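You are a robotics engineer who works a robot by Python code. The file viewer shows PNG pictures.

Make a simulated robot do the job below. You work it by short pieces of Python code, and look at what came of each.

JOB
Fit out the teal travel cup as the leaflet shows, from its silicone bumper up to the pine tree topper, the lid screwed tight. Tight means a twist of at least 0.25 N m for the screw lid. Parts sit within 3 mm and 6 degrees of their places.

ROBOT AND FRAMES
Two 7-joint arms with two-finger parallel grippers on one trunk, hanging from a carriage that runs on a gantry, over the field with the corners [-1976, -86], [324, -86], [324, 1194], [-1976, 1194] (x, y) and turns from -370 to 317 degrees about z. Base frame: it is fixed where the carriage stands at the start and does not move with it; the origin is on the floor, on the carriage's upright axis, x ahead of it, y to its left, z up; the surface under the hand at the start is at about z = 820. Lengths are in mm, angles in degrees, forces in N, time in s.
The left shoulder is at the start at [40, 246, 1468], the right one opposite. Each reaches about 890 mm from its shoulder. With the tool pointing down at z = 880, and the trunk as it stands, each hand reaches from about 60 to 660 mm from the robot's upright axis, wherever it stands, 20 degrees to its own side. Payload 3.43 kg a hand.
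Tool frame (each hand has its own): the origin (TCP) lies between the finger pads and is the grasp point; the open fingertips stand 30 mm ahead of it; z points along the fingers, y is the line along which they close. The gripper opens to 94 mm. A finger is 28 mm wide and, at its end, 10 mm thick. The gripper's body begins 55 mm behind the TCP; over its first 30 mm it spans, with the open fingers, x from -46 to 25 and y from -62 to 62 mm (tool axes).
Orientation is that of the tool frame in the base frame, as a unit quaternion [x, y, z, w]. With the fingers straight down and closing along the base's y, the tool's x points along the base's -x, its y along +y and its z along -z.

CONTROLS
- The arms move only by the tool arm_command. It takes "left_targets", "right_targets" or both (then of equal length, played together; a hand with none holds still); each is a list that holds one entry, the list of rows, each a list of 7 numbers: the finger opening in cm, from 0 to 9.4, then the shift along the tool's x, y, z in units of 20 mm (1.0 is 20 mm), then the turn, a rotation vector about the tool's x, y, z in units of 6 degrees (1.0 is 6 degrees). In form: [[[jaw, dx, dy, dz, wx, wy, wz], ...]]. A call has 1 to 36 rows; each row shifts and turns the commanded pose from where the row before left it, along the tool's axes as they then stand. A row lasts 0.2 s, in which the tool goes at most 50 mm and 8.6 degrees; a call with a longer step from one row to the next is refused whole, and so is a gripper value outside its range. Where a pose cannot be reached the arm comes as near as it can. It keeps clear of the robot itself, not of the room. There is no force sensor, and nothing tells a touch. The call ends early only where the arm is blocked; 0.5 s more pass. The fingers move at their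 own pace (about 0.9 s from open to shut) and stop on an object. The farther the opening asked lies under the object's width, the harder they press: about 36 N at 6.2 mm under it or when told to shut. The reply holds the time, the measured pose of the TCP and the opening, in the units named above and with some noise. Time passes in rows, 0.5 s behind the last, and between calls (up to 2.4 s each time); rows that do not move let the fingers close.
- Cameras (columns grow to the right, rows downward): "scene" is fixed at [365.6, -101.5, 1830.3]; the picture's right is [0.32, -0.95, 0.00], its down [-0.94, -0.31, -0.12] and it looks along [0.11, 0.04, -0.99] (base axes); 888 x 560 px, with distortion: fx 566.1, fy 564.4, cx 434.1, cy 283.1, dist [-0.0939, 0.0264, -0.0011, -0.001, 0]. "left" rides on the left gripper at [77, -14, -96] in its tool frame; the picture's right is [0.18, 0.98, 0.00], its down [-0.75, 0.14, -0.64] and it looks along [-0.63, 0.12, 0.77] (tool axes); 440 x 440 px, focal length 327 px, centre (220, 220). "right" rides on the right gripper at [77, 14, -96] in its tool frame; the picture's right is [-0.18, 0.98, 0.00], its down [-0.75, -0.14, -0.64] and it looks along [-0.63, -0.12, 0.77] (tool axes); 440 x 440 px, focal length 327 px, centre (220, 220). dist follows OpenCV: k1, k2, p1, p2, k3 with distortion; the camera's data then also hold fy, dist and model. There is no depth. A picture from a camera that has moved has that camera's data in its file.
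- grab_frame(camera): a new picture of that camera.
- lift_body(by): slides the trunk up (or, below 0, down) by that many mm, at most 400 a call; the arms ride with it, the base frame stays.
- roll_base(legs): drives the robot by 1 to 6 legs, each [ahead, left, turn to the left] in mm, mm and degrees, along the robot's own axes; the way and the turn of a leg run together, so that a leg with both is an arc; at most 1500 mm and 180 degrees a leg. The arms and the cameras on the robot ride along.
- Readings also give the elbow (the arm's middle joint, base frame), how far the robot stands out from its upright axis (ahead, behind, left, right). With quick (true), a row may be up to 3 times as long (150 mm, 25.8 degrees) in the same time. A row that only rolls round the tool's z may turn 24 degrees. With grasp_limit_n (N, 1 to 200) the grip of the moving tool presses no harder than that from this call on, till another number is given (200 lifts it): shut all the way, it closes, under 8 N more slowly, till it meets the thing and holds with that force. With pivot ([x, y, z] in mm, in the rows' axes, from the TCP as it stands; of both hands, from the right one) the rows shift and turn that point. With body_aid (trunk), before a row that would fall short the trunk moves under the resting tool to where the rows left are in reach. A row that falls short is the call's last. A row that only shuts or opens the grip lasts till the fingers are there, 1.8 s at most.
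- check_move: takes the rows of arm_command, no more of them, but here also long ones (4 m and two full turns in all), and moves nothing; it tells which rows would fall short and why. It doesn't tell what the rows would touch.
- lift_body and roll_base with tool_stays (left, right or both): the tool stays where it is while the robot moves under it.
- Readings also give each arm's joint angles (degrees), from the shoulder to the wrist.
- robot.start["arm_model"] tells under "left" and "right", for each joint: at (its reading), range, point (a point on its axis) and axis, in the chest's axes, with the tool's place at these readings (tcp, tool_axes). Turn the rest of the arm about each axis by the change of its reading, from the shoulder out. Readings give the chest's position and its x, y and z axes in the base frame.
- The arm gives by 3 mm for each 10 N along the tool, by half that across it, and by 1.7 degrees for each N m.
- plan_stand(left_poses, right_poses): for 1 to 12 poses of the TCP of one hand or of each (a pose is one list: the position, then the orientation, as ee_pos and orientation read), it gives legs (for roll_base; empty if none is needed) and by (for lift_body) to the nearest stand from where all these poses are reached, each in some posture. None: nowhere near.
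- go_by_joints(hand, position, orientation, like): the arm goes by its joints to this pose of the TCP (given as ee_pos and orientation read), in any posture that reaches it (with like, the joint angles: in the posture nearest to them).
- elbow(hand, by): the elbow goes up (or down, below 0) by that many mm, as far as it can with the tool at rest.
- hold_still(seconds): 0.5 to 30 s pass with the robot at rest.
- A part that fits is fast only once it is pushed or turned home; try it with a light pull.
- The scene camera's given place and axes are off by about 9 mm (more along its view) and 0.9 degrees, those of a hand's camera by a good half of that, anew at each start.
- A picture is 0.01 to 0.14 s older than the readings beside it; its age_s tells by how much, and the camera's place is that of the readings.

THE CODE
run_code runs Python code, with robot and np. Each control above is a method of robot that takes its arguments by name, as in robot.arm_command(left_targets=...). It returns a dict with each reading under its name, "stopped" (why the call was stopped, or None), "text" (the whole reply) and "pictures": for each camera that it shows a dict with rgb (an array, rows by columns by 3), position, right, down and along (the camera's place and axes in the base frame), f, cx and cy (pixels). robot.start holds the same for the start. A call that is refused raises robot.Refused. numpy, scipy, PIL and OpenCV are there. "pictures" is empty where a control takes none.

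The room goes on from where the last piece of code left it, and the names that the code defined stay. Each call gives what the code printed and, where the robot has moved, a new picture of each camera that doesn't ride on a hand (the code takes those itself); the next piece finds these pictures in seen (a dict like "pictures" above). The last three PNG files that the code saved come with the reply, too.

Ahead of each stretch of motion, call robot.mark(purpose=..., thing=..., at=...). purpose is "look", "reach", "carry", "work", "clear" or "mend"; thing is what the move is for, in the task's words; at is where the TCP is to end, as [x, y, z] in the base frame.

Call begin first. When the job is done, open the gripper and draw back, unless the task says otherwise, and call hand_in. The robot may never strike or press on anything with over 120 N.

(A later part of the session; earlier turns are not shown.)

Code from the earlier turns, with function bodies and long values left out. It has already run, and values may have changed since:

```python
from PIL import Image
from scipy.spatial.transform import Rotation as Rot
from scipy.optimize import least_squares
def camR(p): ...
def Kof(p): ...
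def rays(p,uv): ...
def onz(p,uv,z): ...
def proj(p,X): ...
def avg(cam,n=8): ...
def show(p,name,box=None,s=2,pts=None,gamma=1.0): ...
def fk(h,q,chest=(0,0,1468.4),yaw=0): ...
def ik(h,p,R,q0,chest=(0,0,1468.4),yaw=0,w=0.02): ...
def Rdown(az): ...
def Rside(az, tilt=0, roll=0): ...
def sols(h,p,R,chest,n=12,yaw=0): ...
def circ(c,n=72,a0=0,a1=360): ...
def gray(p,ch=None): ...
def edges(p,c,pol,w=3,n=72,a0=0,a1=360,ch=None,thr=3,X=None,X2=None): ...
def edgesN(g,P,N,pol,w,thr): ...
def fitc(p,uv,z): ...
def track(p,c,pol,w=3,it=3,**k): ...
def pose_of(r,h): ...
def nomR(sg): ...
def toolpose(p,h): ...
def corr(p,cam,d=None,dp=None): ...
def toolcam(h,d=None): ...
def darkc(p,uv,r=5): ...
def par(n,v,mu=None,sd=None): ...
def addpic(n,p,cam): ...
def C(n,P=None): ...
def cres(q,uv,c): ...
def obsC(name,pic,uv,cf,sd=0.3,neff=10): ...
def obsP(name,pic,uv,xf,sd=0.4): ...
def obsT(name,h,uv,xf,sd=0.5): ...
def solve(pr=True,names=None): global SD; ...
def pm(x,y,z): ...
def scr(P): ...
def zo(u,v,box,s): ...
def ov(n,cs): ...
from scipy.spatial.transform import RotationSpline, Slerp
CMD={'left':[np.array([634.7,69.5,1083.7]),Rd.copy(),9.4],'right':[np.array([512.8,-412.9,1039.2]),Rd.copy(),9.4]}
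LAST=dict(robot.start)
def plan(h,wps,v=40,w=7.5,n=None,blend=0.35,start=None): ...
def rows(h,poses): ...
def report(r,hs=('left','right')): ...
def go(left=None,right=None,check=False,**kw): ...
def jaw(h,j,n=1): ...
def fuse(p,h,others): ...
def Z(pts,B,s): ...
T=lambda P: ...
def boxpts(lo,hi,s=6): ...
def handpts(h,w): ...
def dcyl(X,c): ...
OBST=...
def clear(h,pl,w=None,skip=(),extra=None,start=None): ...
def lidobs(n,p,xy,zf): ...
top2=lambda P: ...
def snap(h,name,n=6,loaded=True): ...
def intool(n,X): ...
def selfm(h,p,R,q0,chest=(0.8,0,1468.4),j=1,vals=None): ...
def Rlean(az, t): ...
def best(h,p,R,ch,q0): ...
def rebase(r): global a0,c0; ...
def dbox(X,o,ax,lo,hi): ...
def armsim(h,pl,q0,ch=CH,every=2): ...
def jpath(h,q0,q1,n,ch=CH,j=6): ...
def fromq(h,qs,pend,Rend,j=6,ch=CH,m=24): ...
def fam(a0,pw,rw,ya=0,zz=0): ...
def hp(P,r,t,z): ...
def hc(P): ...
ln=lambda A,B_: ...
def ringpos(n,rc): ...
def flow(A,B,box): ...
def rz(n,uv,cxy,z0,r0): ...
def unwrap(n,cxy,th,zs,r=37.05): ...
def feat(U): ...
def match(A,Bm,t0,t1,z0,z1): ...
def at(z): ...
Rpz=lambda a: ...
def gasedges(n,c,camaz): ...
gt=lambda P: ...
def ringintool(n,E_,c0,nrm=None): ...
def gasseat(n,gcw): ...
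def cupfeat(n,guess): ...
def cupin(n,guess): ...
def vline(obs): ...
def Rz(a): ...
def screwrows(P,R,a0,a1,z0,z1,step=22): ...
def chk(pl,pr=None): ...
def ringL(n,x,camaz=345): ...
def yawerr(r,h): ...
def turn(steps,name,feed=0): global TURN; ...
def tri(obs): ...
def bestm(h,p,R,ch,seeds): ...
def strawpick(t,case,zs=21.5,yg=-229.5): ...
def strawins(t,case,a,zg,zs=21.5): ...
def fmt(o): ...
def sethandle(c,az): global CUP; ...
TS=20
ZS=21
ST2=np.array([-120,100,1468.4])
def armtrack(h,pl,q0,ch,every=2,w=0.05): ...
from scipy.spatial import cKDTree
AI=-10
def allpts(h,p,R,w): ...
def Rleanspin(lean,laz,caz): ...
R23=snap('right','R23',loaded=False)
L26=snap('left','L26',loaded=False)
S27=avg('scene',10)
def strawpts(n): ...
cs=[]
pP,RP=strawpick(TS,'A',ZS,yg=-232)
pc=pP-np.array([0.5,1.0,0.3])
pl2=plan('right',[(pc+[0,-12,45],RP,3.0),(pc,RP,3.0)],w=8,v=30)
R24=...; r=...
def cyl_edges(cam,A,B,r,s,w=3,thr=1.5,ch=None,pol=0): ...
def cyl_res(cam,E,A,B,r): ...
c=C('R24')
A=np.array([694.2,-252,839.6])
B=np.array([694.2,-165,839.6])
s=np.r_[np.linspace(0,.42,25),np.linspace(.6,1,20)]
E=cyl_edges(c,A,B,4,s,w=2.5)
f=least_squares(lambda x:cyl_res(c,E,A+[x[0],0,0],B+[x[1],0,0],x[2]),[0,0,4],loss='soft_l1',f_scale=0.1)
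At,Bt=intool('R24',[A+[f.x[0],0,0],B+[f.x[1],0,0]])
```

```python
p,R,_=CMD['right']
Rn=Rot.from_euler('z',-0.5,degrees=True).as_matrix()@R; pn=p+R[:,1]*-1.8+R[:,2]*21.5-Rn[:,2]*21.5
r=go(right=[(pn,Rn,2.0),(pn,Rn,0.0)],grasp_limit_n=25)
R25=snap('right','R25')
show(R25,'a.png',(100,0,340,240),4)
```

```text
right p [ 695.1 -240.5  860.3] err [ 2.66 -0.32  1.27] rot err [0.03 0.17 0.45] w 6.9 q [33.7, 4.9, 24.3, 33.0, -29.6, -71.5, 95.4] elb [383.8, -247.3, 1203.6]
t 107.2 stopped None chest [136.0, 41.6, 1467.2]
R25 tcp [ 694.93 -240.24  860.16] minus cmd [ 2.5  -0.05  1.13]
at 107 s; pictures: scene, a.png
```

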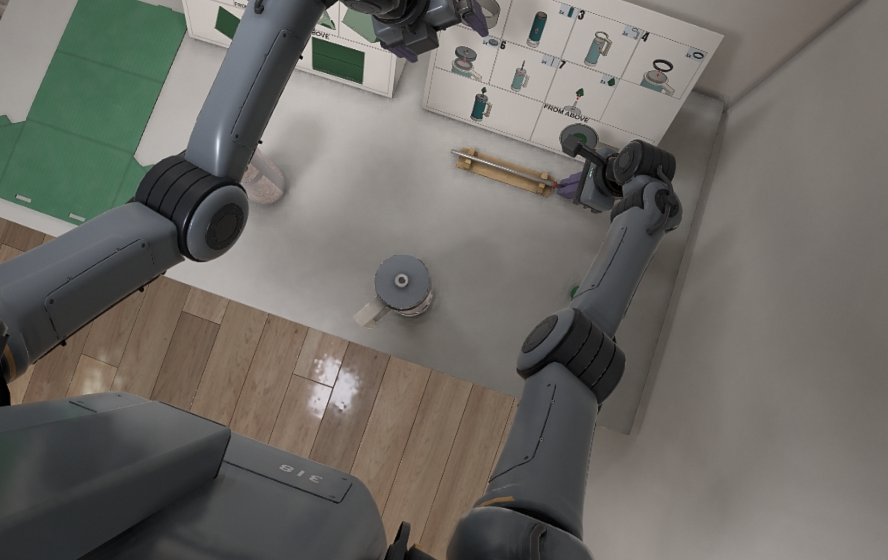

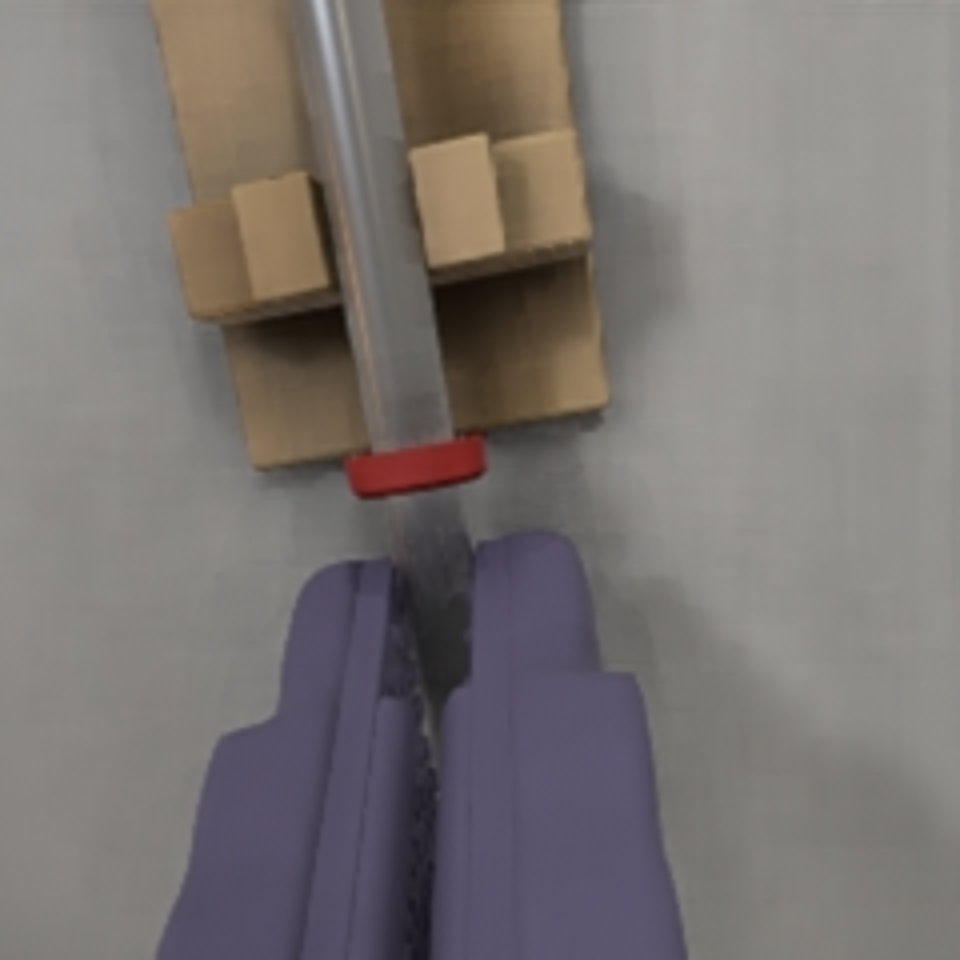

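```python
STD=np.array([np.cos(np.radians(TS)),0,np.sin(np.radians(TS))]); STG=np.array([0,0,21.7])   # straw direction and grip point in the right tool
LTIP=221.5
STP=STG+np.outer(np.linspace(-23,LTIP,25),STD)
ST1=np.array([136,41.6,1468.4])
G=np.array([426.5,-21.9,1039.5]); CUPc=G[:2].copy()
pH,RH=strawins(TS,'A',AI,G[2]+25+LTIP,21.7); pH1=pH+ST1-ST2; print(pH,pH1)
p,R,_=CMD['right']
XL=allpts('left',*CMD['left'][:2],94); tl=cKDTree(XL); OBST['lefthand']=lambda X:tl.query(X)[0]
sl_=Slerp([0,1],Rot.from_matrix([R,RH]))
pl=plan('right',[(p+[0,0,40],R,0),(p+[-25,25,250],sl_(0.55).as_matrix(),0),(pH1,RH,0)],v=40,w=7)
clear('right',pl,w=7,extra=STP); q=armtrack('right',pl,LAST['right_joint angles'],ST1,2)
for i in range(0,len(pl),2): print(i,(pl[i][0]+pl[i][1]@STP[-1]).round(0))
r=go(right=pl,check=True)
```

```text
[ 406.42  -18.36 1293.42] [ 662.42  -76.76 1293.42]
{('fing', 'table'): (10.4, 0), ('fing', 'rack'): (20.0, 0), ('load', 'table'): (23.0, 0), ('load', 'rack'): (2.0, 0)}
0 [ 32.   4.  26.  39. -32. -75.  98.] elb [ 377. -240. 1196.] j5 [ 617. -321. 1067.] j6 [ 692. -305. 1051.] 0.0
2 [ 24.  -1.  25.  62. -39. -85. 101.] elb [ 342. -210. 1171.] j5 [ 603. -306. 1110.] j6 [ 678. -284. 1113.] 0.0
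4 [ 18.  -2.  18.  78. -43. -87. 102.] elb [ 310. -205. 1156.] j5 [ 583. -286. 1150.] j6 [ 653. -252. 1161.] 0.0
6 [ 14.   2.  10.  91. -45. -88. 103.] elb [ 285. -220. 1147.] j5 [ 562. -269. 1189.] j6 [ 624. -223. 1203.] 0.0
8 [ 11.   8.   1. 102. -47. -88. 104.] elb [ 269. -253. 1145.] j5 [ 542. -256. 1226.] j6 [ 594. -199. 1239.] 0.0
10 [ 11.  17.  -8. 111. -47. -87. 107.] elb [ 266. -301. 1155.] j5 [ 524. -243. 1262.] j6 [ 564. -177. 1269.] 0.0
12 [ 17.  26. -22. 117. -47. -90. 113.] elb [ 295. -343. 1181.] j5 [ 516. -207. 1300.] j6 [ 539. -133. 1297.] 0.0
14 [ 27.  31. -35. 122. -51. -93. 118.] elb [ 337. -361. 1212.] j5 [ 510. -171. 1335.] j6 [ 516.  -95. 1322.] 0.0
16 [ 37.  30. -45. 124. -57. -98. 120.] elb [ 377. -357. 1241.] j5 [ 504. -137. 1369.] j6 [ 497.  -63. 1344.] 0.0
18 [  43.   29.  -50.  125.  -61. -100.  120.] elb [ 402. -349. 1259.] j5 [ 500. -116. 1390.] j6 [ 487.  -46. 1359.] 0.0
0 [694. -11. 852.]
2 [674. -12. 885.]
4 [648. -19. 894.]
6 [629. -35. 903.]
8 [618. -57. 914.]
10 [616. -82. 931.]
12 [625. -82. 956.]
14 [641. -82. 990.]
16 [ 664.  -82. 1032.]
18 [ 682.  -80. 1064.]
19 every row is in reach
at 107 s; pictures: scene
```

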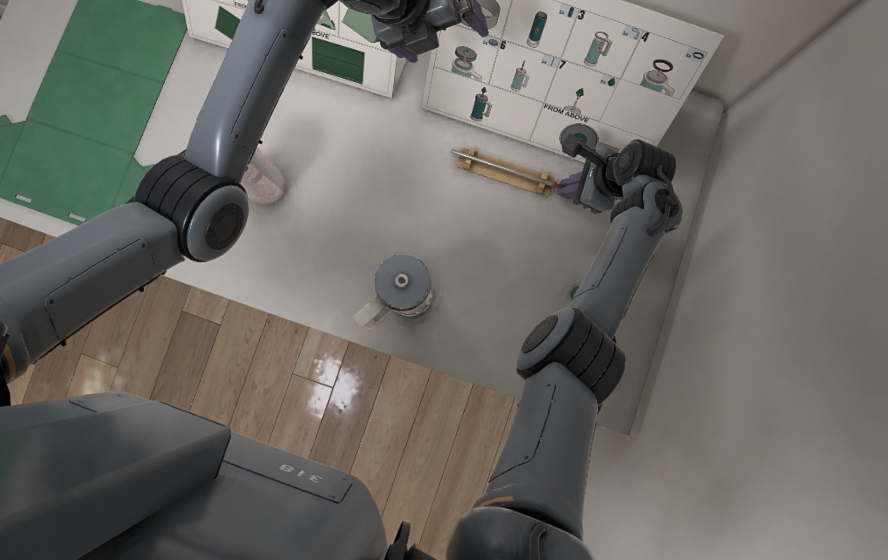

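```python
Rx_=lambda a:Rot.from_euler('x',a,degrees=True).as_matrix(); Ry_=lambda a:Rot.from_euler('y',a,degrees=True).as_matrix()
print(np.degrees(Rot.from_matrix((Rx_(-90)@Ry_(-80)@RP)@RH.T).magnitude()))
def ori(u,s): return Rx_(-s)@Ry_(-u)@R
for wp in ([(p+[0,0,40],R,0),(p+[-15,10,130],ori(45,15),0),(p+[-30,50,270],ori(75,55),0),(pH1,RH,0)],
           [(p+[0,0,35],R,0),(p+[-15,15,170],ori(50,28),0),(pH1,RH,0)]):
    pl=plan('right',wp,v=42,w=8)
    print(len(pl)); clear('right',pl,w=7,extra=STP); q=armtrack('right',pl,LAST['right_joint angles'],ST1,2)
    print([(pl[i][0]+pl[i][1]@STP[-1]).round(0).tolist() for i in range(0,len(pl),3)])
    down=[(pH+[0,0,-z],RH,0) for z in np.arange(0,222,20)]; armtrack('right',down,q,ST2,5)
```

```text
2.5873971325558714e-14
20
{('fing', 'table'): (10.5, 0), ('fing', 'rack'): (20.1, 0), ('load', 'table'): (23.1, 0), ('load', 'rack'): (2.1, 0)}
0 [ 32.   4.  26.  39. -32. -75.  98.] elb [ 377. -240. 1196.] j5 [ 617. -321. 1067.] j6 [ 692. -305. 1051.] 0.0
2 [ 22.  -2.  28.  63. -40. -79. 101.] elb [ 329. -206. 1165.] j5 [ 584. -313. 1095.] j6 [ 660. -294. 1098.] 0.0
4 [ 12.  -4.  24.  80. -40. -70.  99.] elb [ 275. -195. 1143.] j5 [ 538. -301. 1111.] j6 [ 612. -278. 1118.] 0.0
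6 [  3.  -3.  18.  92. -34. -57.  94.] elb [ 222. -199. 1131.] j5 [ 493. -287. 1120.] j6 [ 568. -265. 1127.] 0.0
8 [ -4.   1.  10. 102. -23. -51.  85.] elb [ 183. -213. 1128.] j5 [ 464. -262. 1136.] j6 [ 539. -244. 1145.] 0.0
10 [ -8.   6.   0. 110.  -9. -48.  72.] elb [ 160. -240. 1130.] j5 [ 444. -234. 1157.] j6 [ 519. -220. 1172.] 0.0
12 [-10.  11.  -8. 116.   5. -45.  56.] elb [ 149. -262. 1134.] j5 [ 426. -209. 1174.] j6 [ 501. -200. 1195.] 0.0
14 [ -8.  12. -16. 121.  20. -46.  35.] elb [ 157. -268. 1135.] j5 [ 417. -171. 1200.] j6 [ 490. -171. 1229.] 0.1
16 [  1.   5. -31. 125.  53. -51.  -7.] elb [ 212. -220. 1130.] j5 [ 424.  -81. 1259.] j6 [ 488. -112. 1290.] 0.1
18 [ 11.  -9. -37. 124.  77. -44. -48.] elb [ 263. -135. 1147.] j5 [ 430.   -3. 1336.] j6 [ 487.  -55. 1349.] 0.1
19 [ 12. -11. -38. 124.  79. -43. -53.] elb [ 270. -122. 1152.] j5 [ 430.    7. 1348.] j6 [ 487.  -46. 1358.] 0.0
[[694.0, -11.0, 852.0], [689.0, -10.0, 892.0], [691.0, -12.0, 911.0], [681.0, -19.0, 918.0], [678.0, -45.0, 929.0], [681.0, -65.0, 972.0], [682.0, -79.0, 1054.0]]
0 [ 12. -11. -38. 124.  79. -43. -53.] elb [  14.  -64. 1152.] j5 [ 174.   66. 1348.] j6 [ 231.   13. 1358.] 0.0
5 [  3.   0. -40. 116.  63. -38. -26.] elb [ -37. -127. 1132.] j5 [ 163.   46. 1239.] j6 [ 231.   13. 1258.] 0.0
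10 [ -1.   5. -40. 104.  53. -29.  -7.] elb [ -62. -153. 1129.] j5 [ 155.   30. 1147.] j6 [ 231.   13. 1158.] 0.0
11 [ -1.   5. -40. 101.  52. -26.  -4.] elb [ -64. -155. 1129.] j5 [ 154.   28. 1130.] j6 [ 231.   13. 1138.] 0.0
19
{('fing', 'table'): (10.4, 0), ('fing', 'rack'): (20.0, 0), ('load', 'table'): (23.0, 0), ('load', 'rack'): (2.0, 0)}
0 [ 32.   4.  26.  39. -32. -75.  98.] elb [ 377. -240. 1196.] j5 [ 617. -321. 1067.] j6 [ 692. -305. 1051.] 0.0
2 [ 22.  -2.  26.  64. -39. -79. 101.] elb [ 328. -209. 1164.] j5 [ 587. -308. 1099.] j6 [ 662. -287. 1101.] 0.0
4 [ 12.  -1.  18.  81. -38. -72. 101.] elb [ 275. -209. 1143.] j5 [ 547. -291. 1124.] j6 [ 620. -264. 1131.] 0.0
6 [  3.   5.   7.  95. -28. -63.  99.] elb [ 225. -237. 1133.] j5 [ 507. -274. 1143.] j6 [ 579. -245. 1150.] 0.0
8 [ -4.  12.  -3. 104. -12. -53.  91.] elb [ 186. -276. 1136.] j5 [ 469. -253. 1152.] j6 [ 543. -230. 1160.] 0.0
10 [ -1.  23. -20. 112.   9. -59.  79.] elb [ 200. -325. 1151.] j5 [ 458. -209. 1184.] j6 [ 530. -185. 1205.] 0.1
12 [ 15.  35. -47. 118.  38. -68.  63.] elb [ 270. -381. 1193.] j5 [ 452. -164. 1213.] j6 [ 518. -141. 1250.] 0.1
14 [ 58.  43. -98. 120.  62. -83.  63.] elb [ 403. -413. 1323.] j5 [ 460. -145. 1245.] j6 [ 506. -102. 1292.] 0.3
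16 [  83.   38. -117.  125.   50.  -94.   74.] elb [ 455. -393. 1419.] j5 [ 472. -134. 1300.] j6 [ 494.  -67. 1332.] 0.0
18 [  89.   35. -118.  126.   45.  -98.   71.] elb [ 468. -378. 1448.] j5 [ 475. -118. 1331.] j6 [ 487.  -46. 1358.] 0.0
[[694.0, -11.0, 852.0], [684.0, -12.0, 883.0], [685.0, -20.0, 897.0], [688.0, -27.0, 917.0], [674.0, -35.0, 949.0], [673.0, -58.0, 1003.0], [683.0, -80.0, 1065.0]]
0 [  89.   35. -118.  126.   45.  -98.   71.] elb [ 212. -319. 1448.] j5 [ 219.  -60. 1331.] j6 [ 231.   12. 1358.] 0.0
5 [  89.   27. -135.  118.   44.  -93.   89.] elb [ 232. -279. 1443.] j5 [ 221.  -65. 1256.] j6 [ 231.   12. 1258.] 0.0
10 [  82.   19. -144.  105.   46.  -90.   99.] elb [ 240. -236. 1396.] j5 [ 221.  -64. 1169.] j6 [ 231.   12. 1158.] 0.0
11 [  79.   17. -144.  101.   46.  -89.  100.] elb [ 238. -230. 1382.] j5 [ 220.  -64. 1151.] j6 [ 231.   12. 1138.] 0.0
at 107 s; pictures: none, as the robot has not moved
```

```python
AI=-2; ST2=np.array([-122,104,1468.4])
pH,RH=strawins(TS,'A',AI,G[2]+22+LTIP,21.7); pH1=pH+ST1-ST2
wp=[(p+[0,0,40],R,0),(p+[-15,10,130],ori(47,15),0),(p+[-30,45,265],ori(80,57),0),(pH1,RH,0)]
pl=plan('right',wp,v=42,w=8)
print(len(pl)); clear('right',pl,w=7,extra=STP); q=armtrack('right',pl,LAST['right_joint angles'],ST1,2)
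down=[(pH+[0,0,-z],RH,0) for z in np.arange(0,222,20)]; armtrack('right',down,q,ST2,5)
XL2=XL+ST2-ST1; tl2=cKDTree(XL2); OBST['lefthand']=lambda X:tl2.query(X)[0]
clear('right',down[:-1]+[(pH+[0,0,-217],RH,0)],w=7,start=[pH,RH,0])
r=go(right=pl,check=True)
```

```text
20
{('fing', 'table'): (10.6, 0), ('fing', 'rack'): (20.2, 0), ('load', 'table'): (23.2, 0), ('load', 'rack'): (2.2, 0)}
0 [ 32.   4.  26.  39. -32. -75.  98.] elb [ 376. -239. 1196.] j5 [ 617. -321. 1067.] j6 [ 692. -305. 1051.] 0.0
2 [ 22.  -2.  28.  64. -40. -78. 100.] elb [ 327. -205. 1164.] j5 [ 582. -313. 1095.] j6 [ 658. -294. 1098.] 0.0
4 [ 12.  -4.  24.  81. -40. -68.  99.] elb [ 272. -195. 1142.] j5 [ 534. -301. 1110.] j6 [ 608. -278. 1117.] 0.0
6 [  2.  -3.  18.  92. -34. -55.  93.] elb [ 218. -198. 1131.] j5 [ 488. -287. 1117.] j6 [ 563. -266. 1123.] 0.0
8 [ -5.  -0.  11. 101. -24. -48.  82.] elb [ 180. -208. 1128.] j5 [ 459. -265. 1131.] j6 [ 535. -248. 1139.] 0.0
10 [ -9.   4.   3. 109. -12. -44.  69.] elb [ 156. -228. 1130.] j5 [ 439. -241. 1149.] j6 [ 515. -227. 1162.] 0.0
12 [-11.   7.  -2. 115.  -3. -40.  55.] elb [ 140. -247. 1133.] j5 [ 422. -224. 1165.] j6 [ 498. -212. 1181.] 0.0
14 [-12.  10.  -8. 120.   5. -40.  39.] elb [ 139. -257. 1134.] j5 [ 413. -202. 1188.] j6 [ 486. -192. 1212.] 0.0
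16 [ -4.   7. -21. 126.  29. -50.   8.] elb [ 180. -237. 1130.] j5 [ 418. -129. 1242.] j6 [ 486. -139. 1279.] 0.1
18 [  8.  -2. -34. 128.  63. -53. -38.] elb [ 247. -173. 1137.] j5 [ 427.  -44. 1316.] j6 [ 486.  -86. 1344.] 0.1
19 [ 10.  -5. -35. 127.  67. -53. -46.] elb [ 258. -159. 1141.] j5 [ 428.  -31. 1331.] j6 [ 486.  -77. 1355.] 0.0
0 [ 10.  -5. -35. 127.  68. -53. -46.] elb [   0.  -96. 1142.] j5 [ 170.   32. 1331.] j6 [ 228.  -15. 1355.] 0.0
5 [ -1.   5. -34. 120.  46. -42. -18.] elb [ -60. -152. 1129.] j5 [ 157.    3. 1228.] j6 [ 228.  -15. 1255.] 0.0
10 [ -5.   8. -34. 107.  38. -29.  -3.] elb [ -84. -171. 1129.] j5 [ 151.  -11. 1143.] j6 [ 228.  -15. 1155.] 0.0
11 [ -5.   8. -33. 104.  36. -27.  -0.] elb [ -86. -172. 1129.] j5 [ 150.  -12. 1126.] j6 [ 228.  -15. 1135.] 0.0
{('fing', 'cup'): (20.5, 11), ('fing', 'handle'): (32.0, 11), ('fing', 'lid'): (10.0, 11)}
20 every row is in reach
at 107 s; pictures: scene
```

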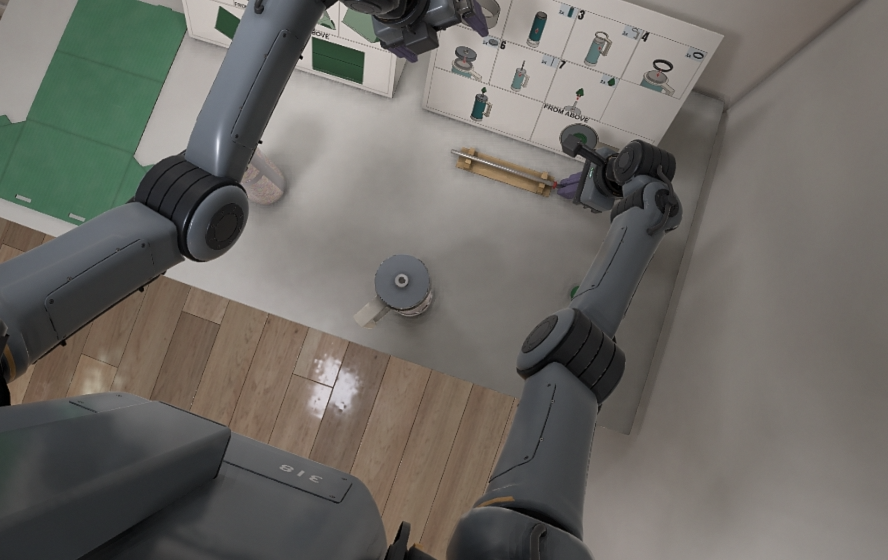

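```python
robot.mark(purpose='carry',thing='straw',at=(pH+[0,0,-216]).tolist())
r=go(right=pl)
R26=snap('right','R26'); L28=snap('left','L28',loaded=False)
Image.fromarray(np.hstack([L28['rgb'],R26['rgb']]).clip(0,255).astype(np.uint8)).resize((1320,660)).save('a.png')
```

```text
right p [ 664.9  -83.5 1293.8] err [0.78 0.09 3.38] rot err [0.35 0.36 0.7 ] w 6.9 q [14.5, 1.0, -39.3, 127.2, 73.8, -56.7, -44.0] elb [282.9, -191.1, 1145.1]
t 111.7 stopped None chest [136.0, 41.5, 1466.9]
R26 tcp [ 664.48  -83.41 1293.18] minus cmd [0.36 0.18 2.76]
L28 tcp [ 744.42   27.97 1139.16] minus cmd [ 0.49  0.1  -0.14]
at 112 s; pictures: scene, a.png
```

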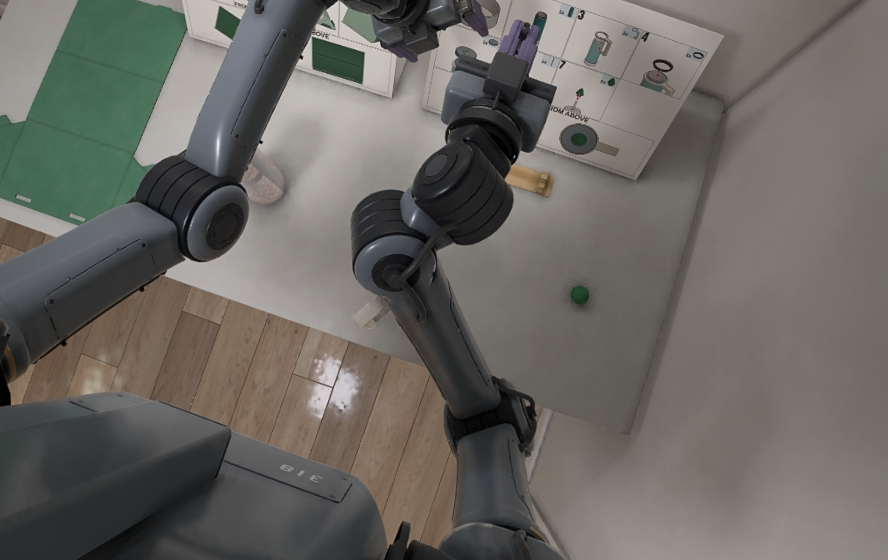

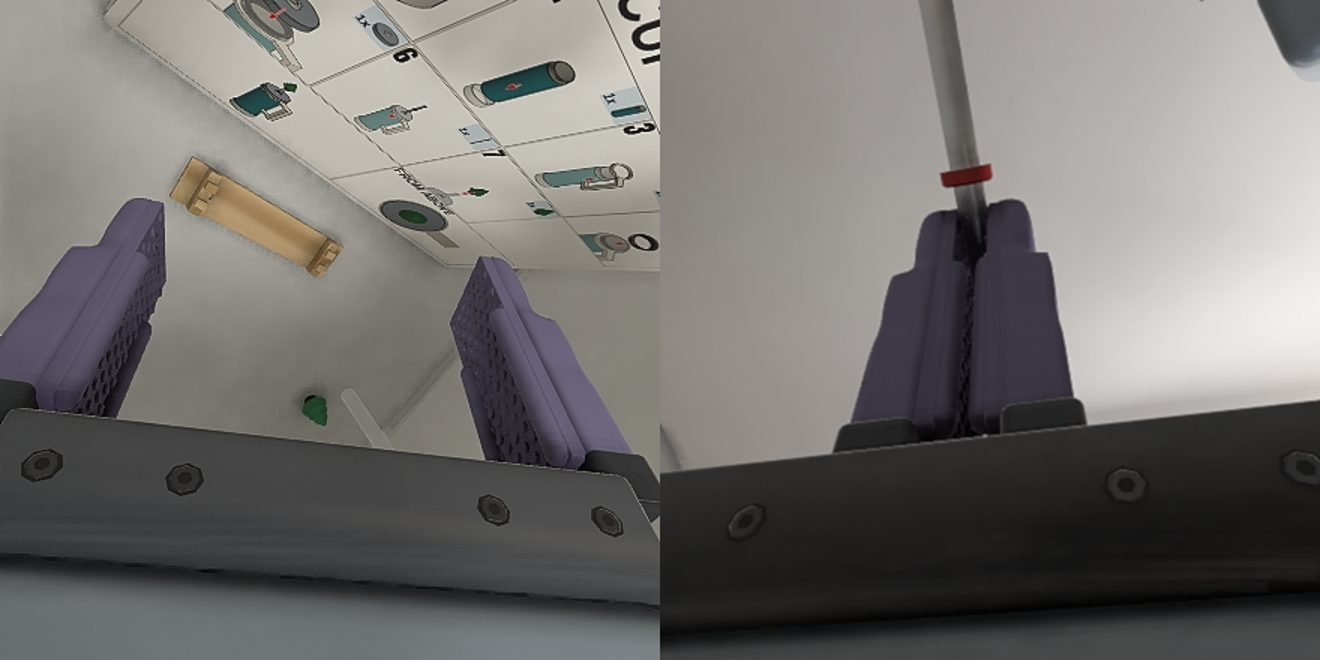

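```python
tcr=toolcam('right')
def strawfit(p):
    c=dict(tcr); c['rgb']=p['rgb']; A=STG+STD*30; B=STG+STD*82
    E=cyl_edges(c,A,B,4,np.linspace(0,1,30),w=3); n=np.array([-STD[2],0,STD[0]])
    f=least_squares(lambda x:cyl_res(c,E,A+[0,x[0],0]+n*x[2],B+[0,x[1],0]+n*x[2],3.97),[0,0,0],loss='soft_l1',f_scale=0.1); print('y at 30,82; depth',f.x,np.median(abs(f.fun)),[len(e) for e in E])
    a=p['rgb']; m=np.clip(a[...,0]-a[...,1]*1.5,0,None)[80:150,170:240]; m=m*(m>15); vv,uu=np.mgrid[80:150,170:240]; print('collar px',(m*uu).sum()/m.sum(),(m*vv).sum()/m.sum())
strawfit(R25); strawfit(R26)
tipP=R26['tcp']+R26['Rt']@STP[-1]; print(tipP, R26['Rt']@STD)
show(L28,'a.png',(205,240,285,310),10,pts=[proj(C('L28'),[tipP-R26['Rt']@STD*s for s in range(0,40,5)])])
```

```text
y at 30,82; depth [ 0.61  0.38 -3.74] 0.09181622980113913 [17, 18]
collar px 203.75164228248877 116.31683075974826
y at 30,82; depth [-0.24 -0.21  2.82] 0.03493334454062991 [19, 18]
collar px 204.89122683117654 116.99832443622819
[ 683.63  -82.68 1064.15] [-0.01  0.01 -1.  ]
at 112 s; pictures: a.png
```

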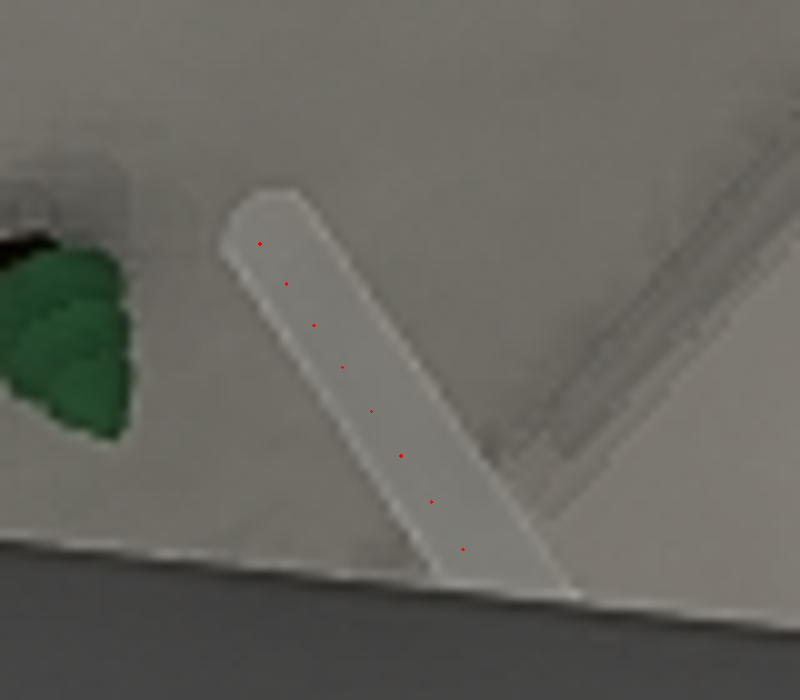

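```python
c0=np.array(LAST['chest position']); a0=np.array(LAST['chest axes']).T
r=robot.roll_base(legs=[[-257,61,0]]); print(r['stopped']); rebase(r)
R27=snap('right','R27'); L29=snap('left','L29',loaded=False); S28=avg('scene',12); addpic('S28',S28,'scene')
tipP=R27['tcp']+R27['Rt']@STP[-1]; dS=R27['Rt']@STD; print(tipP,dS*100)
show(L29,'a.png',(170,205,290,310),8,pts=[proj(C('L29'),[tipP-dS*s for s in range(0,40,5)])]+ov('L29',[(*G,8.9)]))
show(S28,'b.png',(365,235,455,315),10,pts=[proj(C('S28'),[tipP-dS*s for s in range(0,240,40)])])
```

```text
None
left p [ 488.2   88.1 1138.8] err [ 0.76  0.25 -0.5 ] rot err [ 0.21 -0.17 -0.12] w 93.9 q [40.3, -14.9, -1.0, 66.6, -76.1, -85.8, -65.5] elb [154.7, 258.6, 1238.2]
right p [ 409.6  -23.3 1293.3] err [1.78 0.44 2.88] rot err [-0.06  0.2   0.6 ] w 6.9 q [14.6, 1.0, -39.4, 127.1, 73.9, -56.4, -44.3] elb [29.8, -130.2, 1145.3]
t 113.7 stopped None chest [-120.5, 100.5, 1466.9]
[[1.0, 0.0026, -0.0001], [-0.0026, 1.0, 0.0], [0.0001, 0.0, 1.0]] [-119.3, 101.7, 0.4] [662.0, 94.0, 316.0, 317.0]
R27 tcp [ 409.62  -23.87 1293.  ] minus cmd [ 1.8  -0.13  2.58]
L29 tcp [ 487.57   88.17 1139.04] minus cmd [ 0.13  0.32 -0.26]
[ 428.98  -24.83 1063.99] [  -0.45   -0.22 -100.  ]
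at 114 s; pictures: scene, a.png, b.png
```

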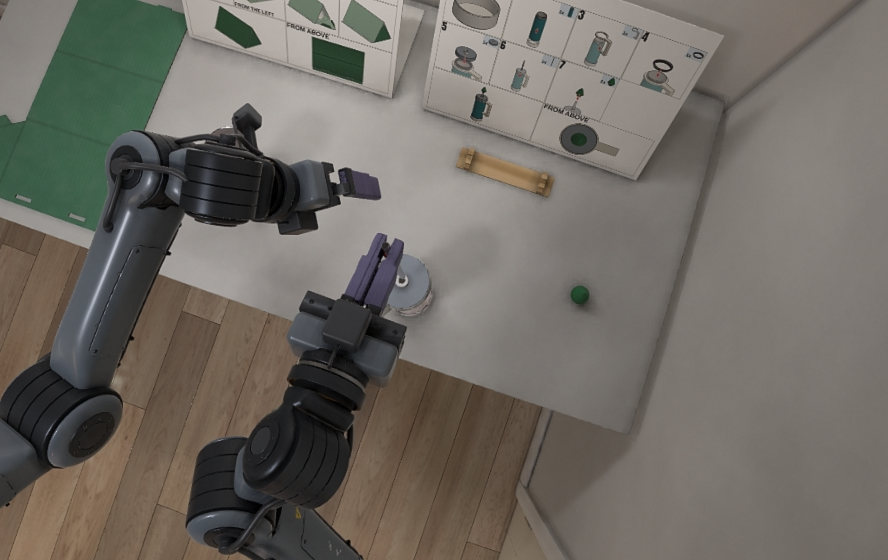

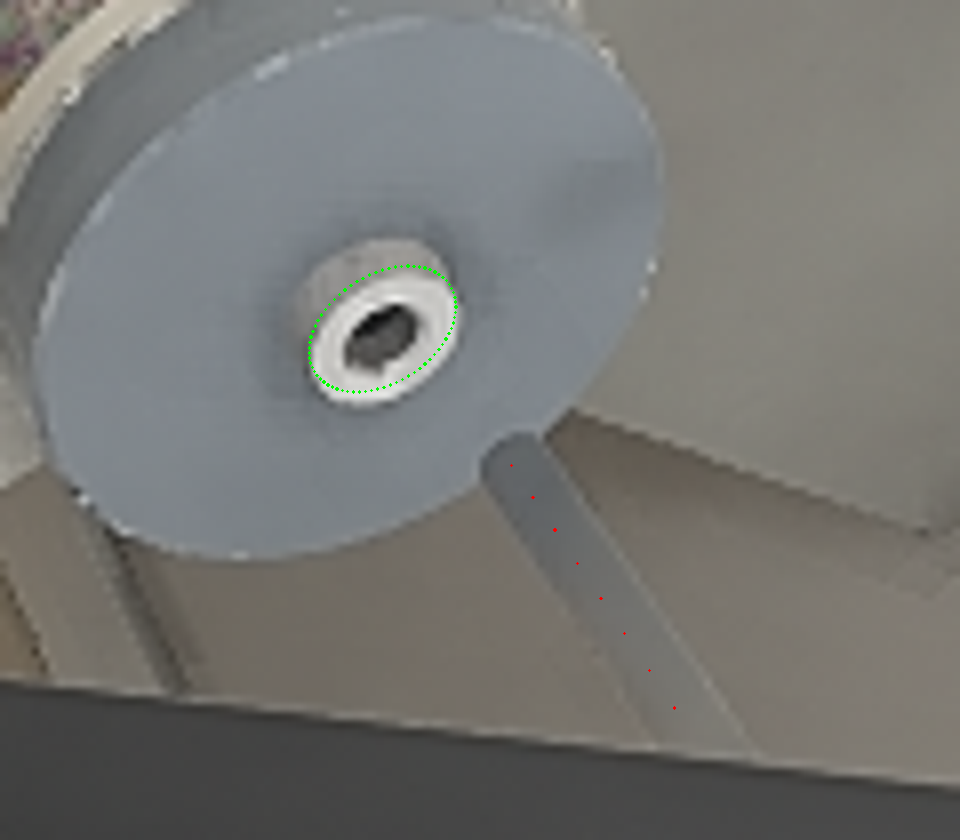

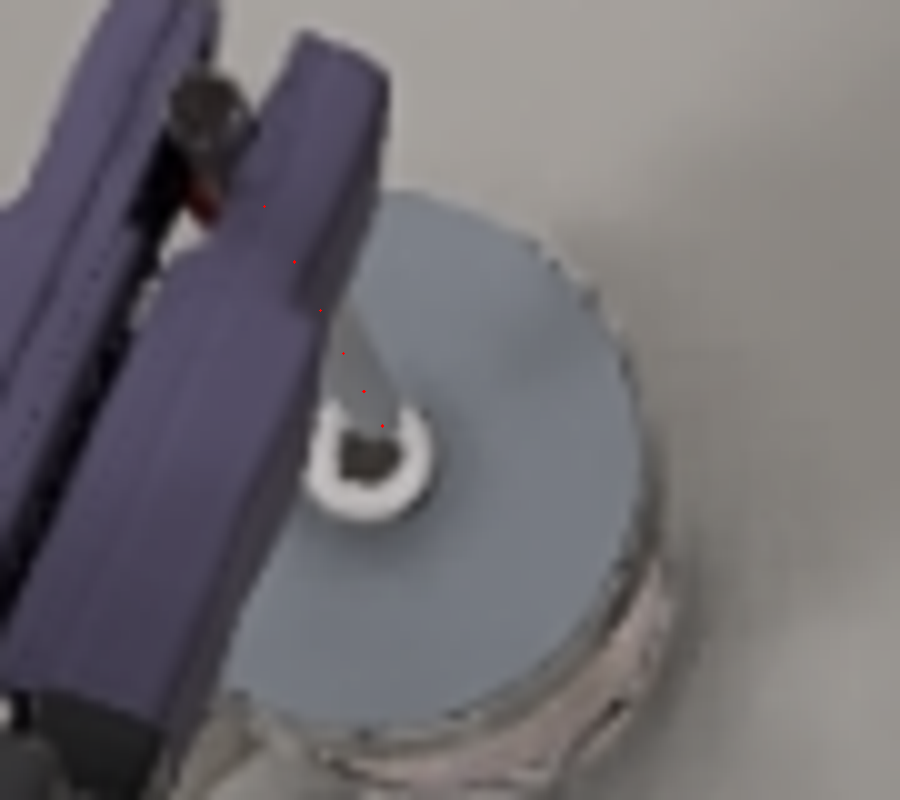

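```python
def fit_grom(ln,sn,G0):
    cl,cs=C(ln),C(sn)
    c1,e1,r1=track(cl,np.array([*G0,8.9]),-1,w=2.5)
    c2,e2,r2=track(cs,np.array([*G0,8.9]),-1,w=2)
    f=least_squares(lambda x:np.r_[cres(cl,e1,[*x[:3],x[3]]),cres(cs,e2,[*x[:3],x[4]])],[*G0,8.9,8.9],loss='soft_l1',f_scale=.3)
    return f.x,e1,e2
g,e1,e2=fit_grom('L29','S27',G); print('grommet',g)
g2,_,e3=fit_grom('L29','S28',G); print('grommet (now)',g2)
def fit_straw(ln,sn,T0,d,sL=(3,35),sS=(8,90)):
    cl,cs=C(ln),C(sn); T0=np.array(T0,float)
    for it in range(2):
        EL=cyl_edges(cl,T0-d*sL[0],T0-d*sL[1],4,np.linspace(0,1,25),w=2.5 if it==0 else 1.5,thr=1.0)
        ES=cyl_edges(cs,T0-d*sS[0],T0-d*sS[1],4,np.linspace(0,1,15),w=2 if it==0 else 1.5,thr=1.0)
        # end cap: the outline of the tip's circle, on the side away from the straw
        def cap(c,w):
            v=T0-np.array(c['position']); az=np.degrees(np.arctan2(-v[1],-v[0]))
            return edges(c,[*T0,4],0,w,n=13,a0=az-65,a1=az+65,thr=1.0)
        KL=cap(cl,2 if it==0 else 1.2); KS=cap(cs,1.5)
        def res(x): return np.r_[cyl_res(cl,EL,x,x-d*50,4),0.5*cyl_res(cs,ES,x,x-d*50,4),cres(cl,KL,[*x,4]),0.7*cres(cs,KS,[*x,4]) if len(KS) else []]
        f=least_squares(res,T0,loss='soft_l1',f_scale=.3); T0=f.x
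    return T0,EL+[KL],ES+[KS],np.median(abs(f.fun))
T1,EL,ES,rr=fit_straw('L29','S28',tipP+[0.5,1,0],dS); print('tip',T1,rr,'tip-grommet',T1-g[:3])
show(L29,'a.png',(200,225,280,305),11,pts=EL+[e1]+ov('L29',[(*T1,4)]))
show(S28,'b.png',(385,258,420,293),25,pts=ES+[e3]+ov('S28',[(*T1,4)]),gamma=1)
```

```text
grommet [ 426.18  -21.85 1040.96    8.95    9.11]
grommet (now) [ 426.07  -22.09 1040.72    8.97    8.81]
tip [ 430.33  -23.22 1065.27] 0.11317881108918693 tip-grommet [ 4.16 -1.37 24.32]
at 114 s; pictures: a.png, b.png
```

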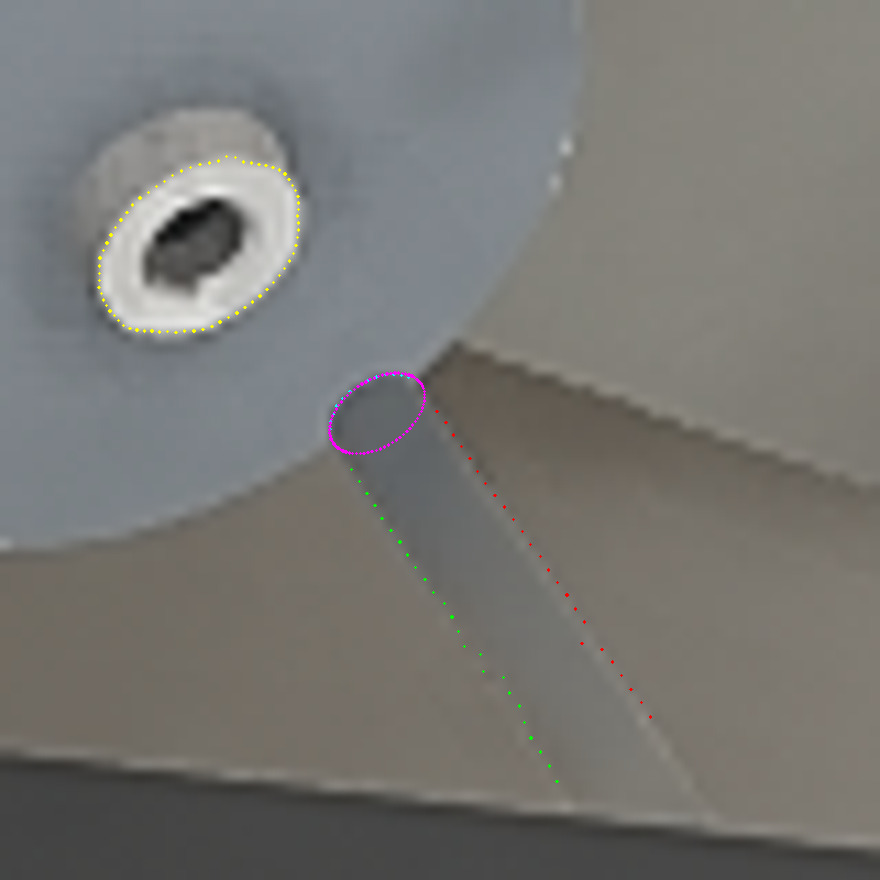

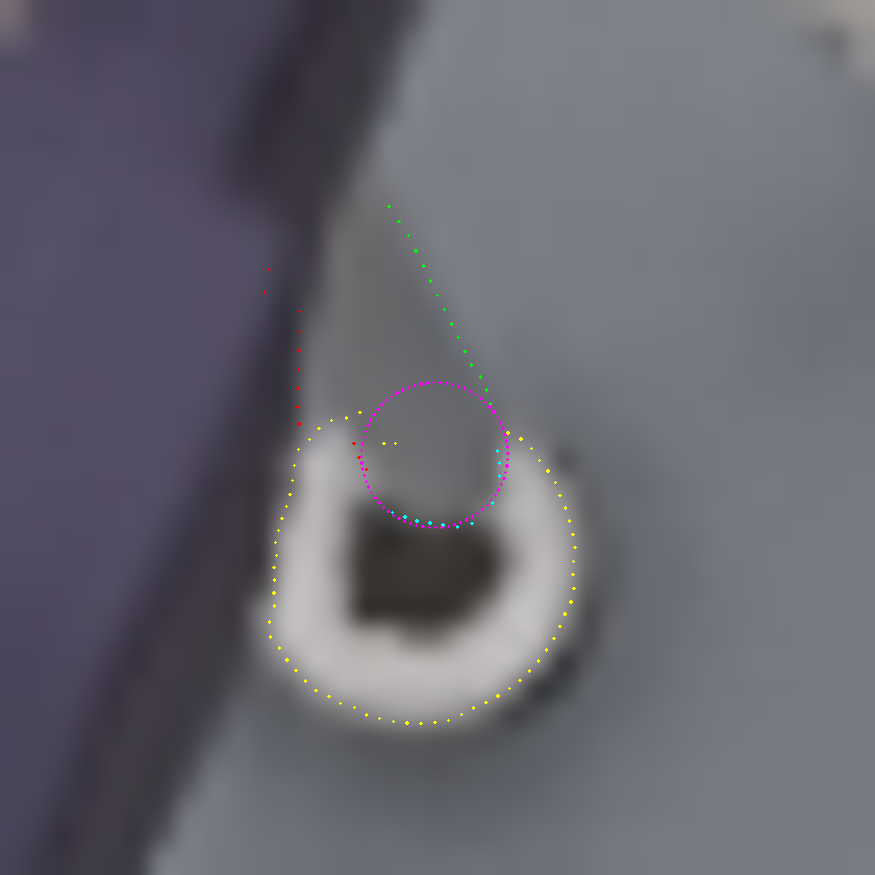

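```python
topE=onz(C('S28'),[zo(210,108,(365,235),10)],T1[2]+244.5)[0]; print('top end',topE,'tilt deg',np.degrees((topE-T1)[:2]/244.5), 'FK dir',np.degrees(-dS[:2]))
G=g[:3].copy()
p,R,_=CMD['right']
pl=plan('right',[(p+[-4.1,1.4,-20.3],R,0)],v=10)
r=go(right=pl)
R28=snap('right','R28'); L30=snap('left','L30',n=8,loaded=False); S29=avg('scene',12); addpic('S29',S29,'scene')
dS=R28['Rt']@STD; tipP=R28['tcp']+R28['Rt']@STP[-1]; print(tipP,dS*100)
T2,EL,ES,rr=fit_straw('L30','S29',T1+[-4.1,1.4,-20.3],dS,sL=(8,50)); g,e1,e2=fit_grom('L30','S27',G); print('tip',T2,rr,'grommet',g,'tip-grommet',T2-g[:3])
show(L30,'a.png',(200,225,260,285),14,pts=EL+[e1]+ov('L30',[(*T2,4)]))
show(L30,'c.png',(200,225,260,285),14)
show(S29,'b.png',(385,258,420,293),25,pts=ES+ov('S29',[(*T2,4),(*G,8.9)]),gamma=1)
```

```text
top end [ 431.89  -22.12 1309.77] tilt deg [0.36 0.26] FK dir [0.26 0.12]
right p [ 405.   -21.9 1272.7] err [1.28 0.44 2.58] rot err [-0.06  0.2   0.6 ] w 6.9 q [9.4, 0.7, -37.9, 126.8, 66.1, -53.2, -38.7] elb [0.6, -131.6, 1135.7]
t 114.8 stopped None chest [-121.3, 101.3, 1467.7]
R28 tcp [ 405.39  -22.55 1272.26] minus cmd [ 1.67 -0.21  2.14]
L30 tcp [ 487.27   88.36 1139.63] minus cmd [-0.18  0.51  0.33]
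[ 424.41  -23.44 1043.22] [  -0.6    -0.18 -100.  ]
tip [ 425.09  -22.91 1042.85] 0.18296139815994314 grommet [ 426.27  -21.88 1040.74    8.99    9.1 ] tip-grommet [-1.18 -1.03  2.11]
at 115 s; pictures: scene, a.png, c.png, b.png
```

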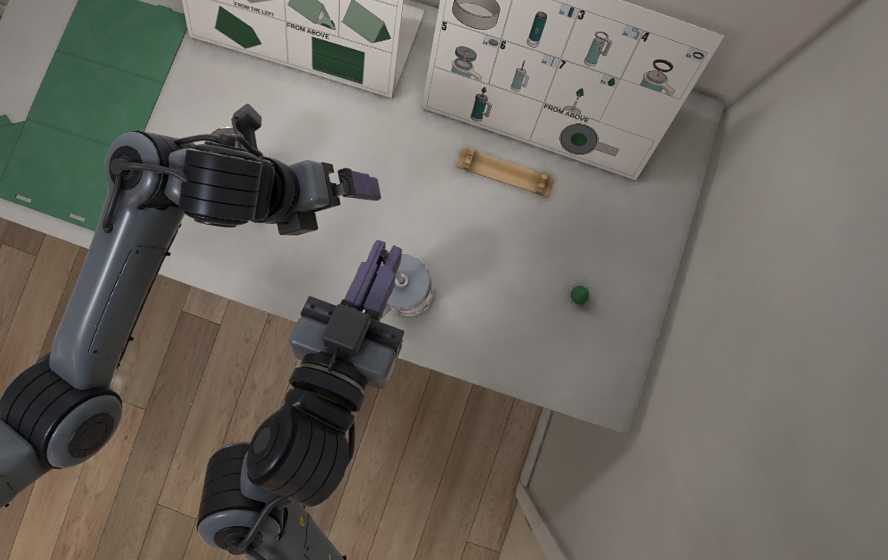

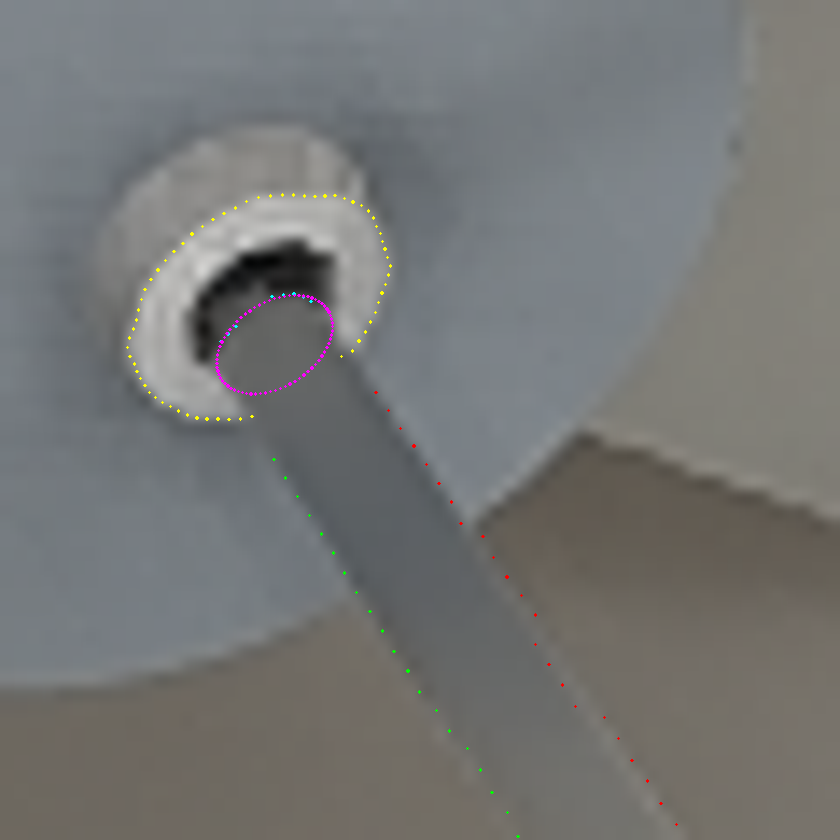

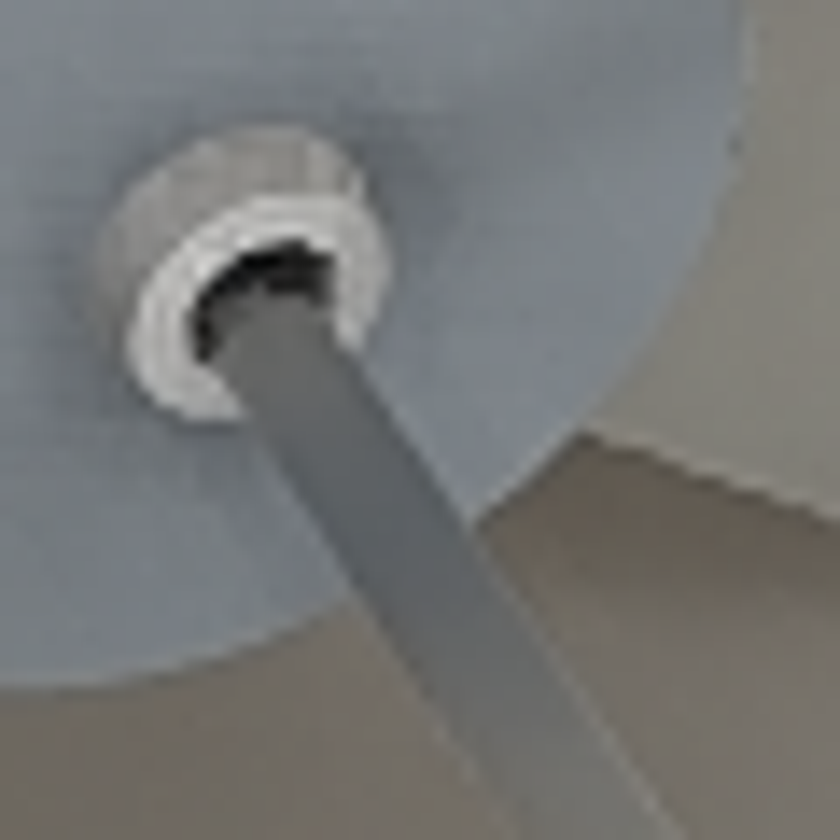

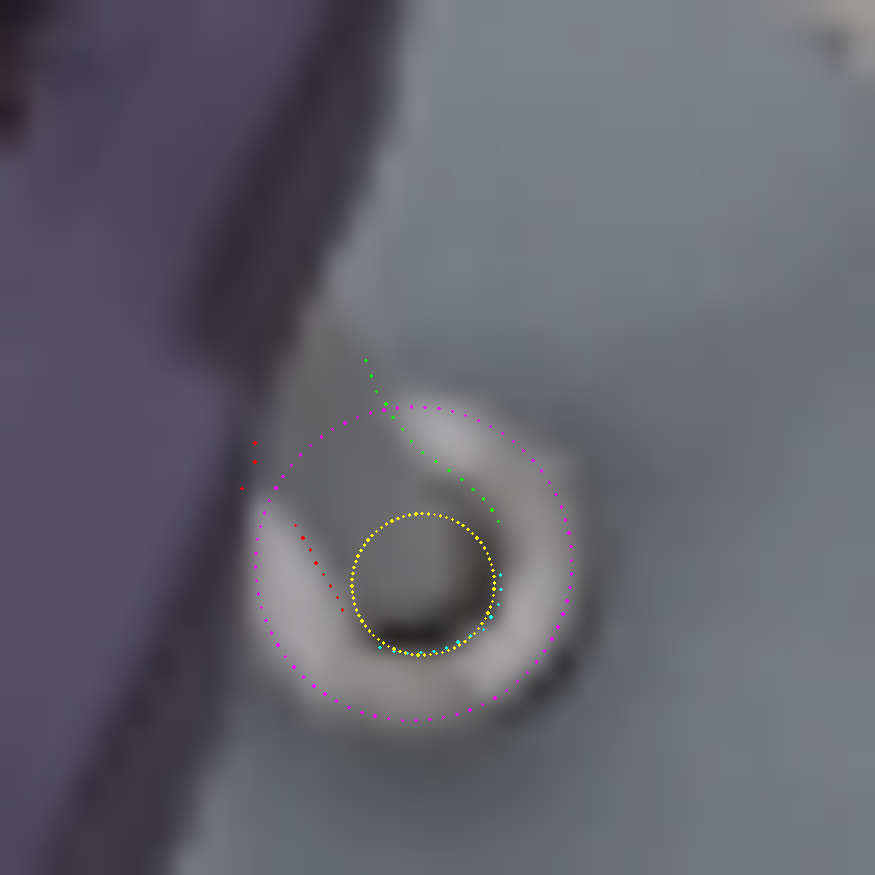

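```python
p,R,_=CMD['right']
r=go(right=[(p+[0.3,-0.6,-1.5],R,0),(p+[0.3,-0.6,-5],R,0),(p+[0.3,-0.6,-10],R,0),(p+[0.2,-0.6,-16],R,0)])
R29=snap('right','R29'); L31=snap('left','L31',n=8,loaded=False)
strawfit(R29)
show(L31,'c.png',(200,225,260,285),14)
```

```text
right p [ 405.   -22.9 1255.5] err [1.08 0.04 1.38] rot err [-0.06  0.11  0.6 ] w 6.9 q [7.2, 2.9, -37.8, 126.0, 61.5, -51.7, -32.7] elb [-14.3, -141.3, 1132.9]
t 116.1 stopped None chest [-121.2, 101.4, 1467.7]
R29 tcp [ 404.72  -23.01 1255.82] minus cmd [ 0.8  -0.07  1.7 ]
L31 tcp [ 487.34   88.43 1139.69] minus cmd [-0.1   0.58  0.39]
y at 30,82; depth [-0.3  -0.35  3.75] 0.04502042884498403 [19, 18]
collar px 203.83840964029298 117.21303171338887
at 116 s; pictures: scene, c.png
```

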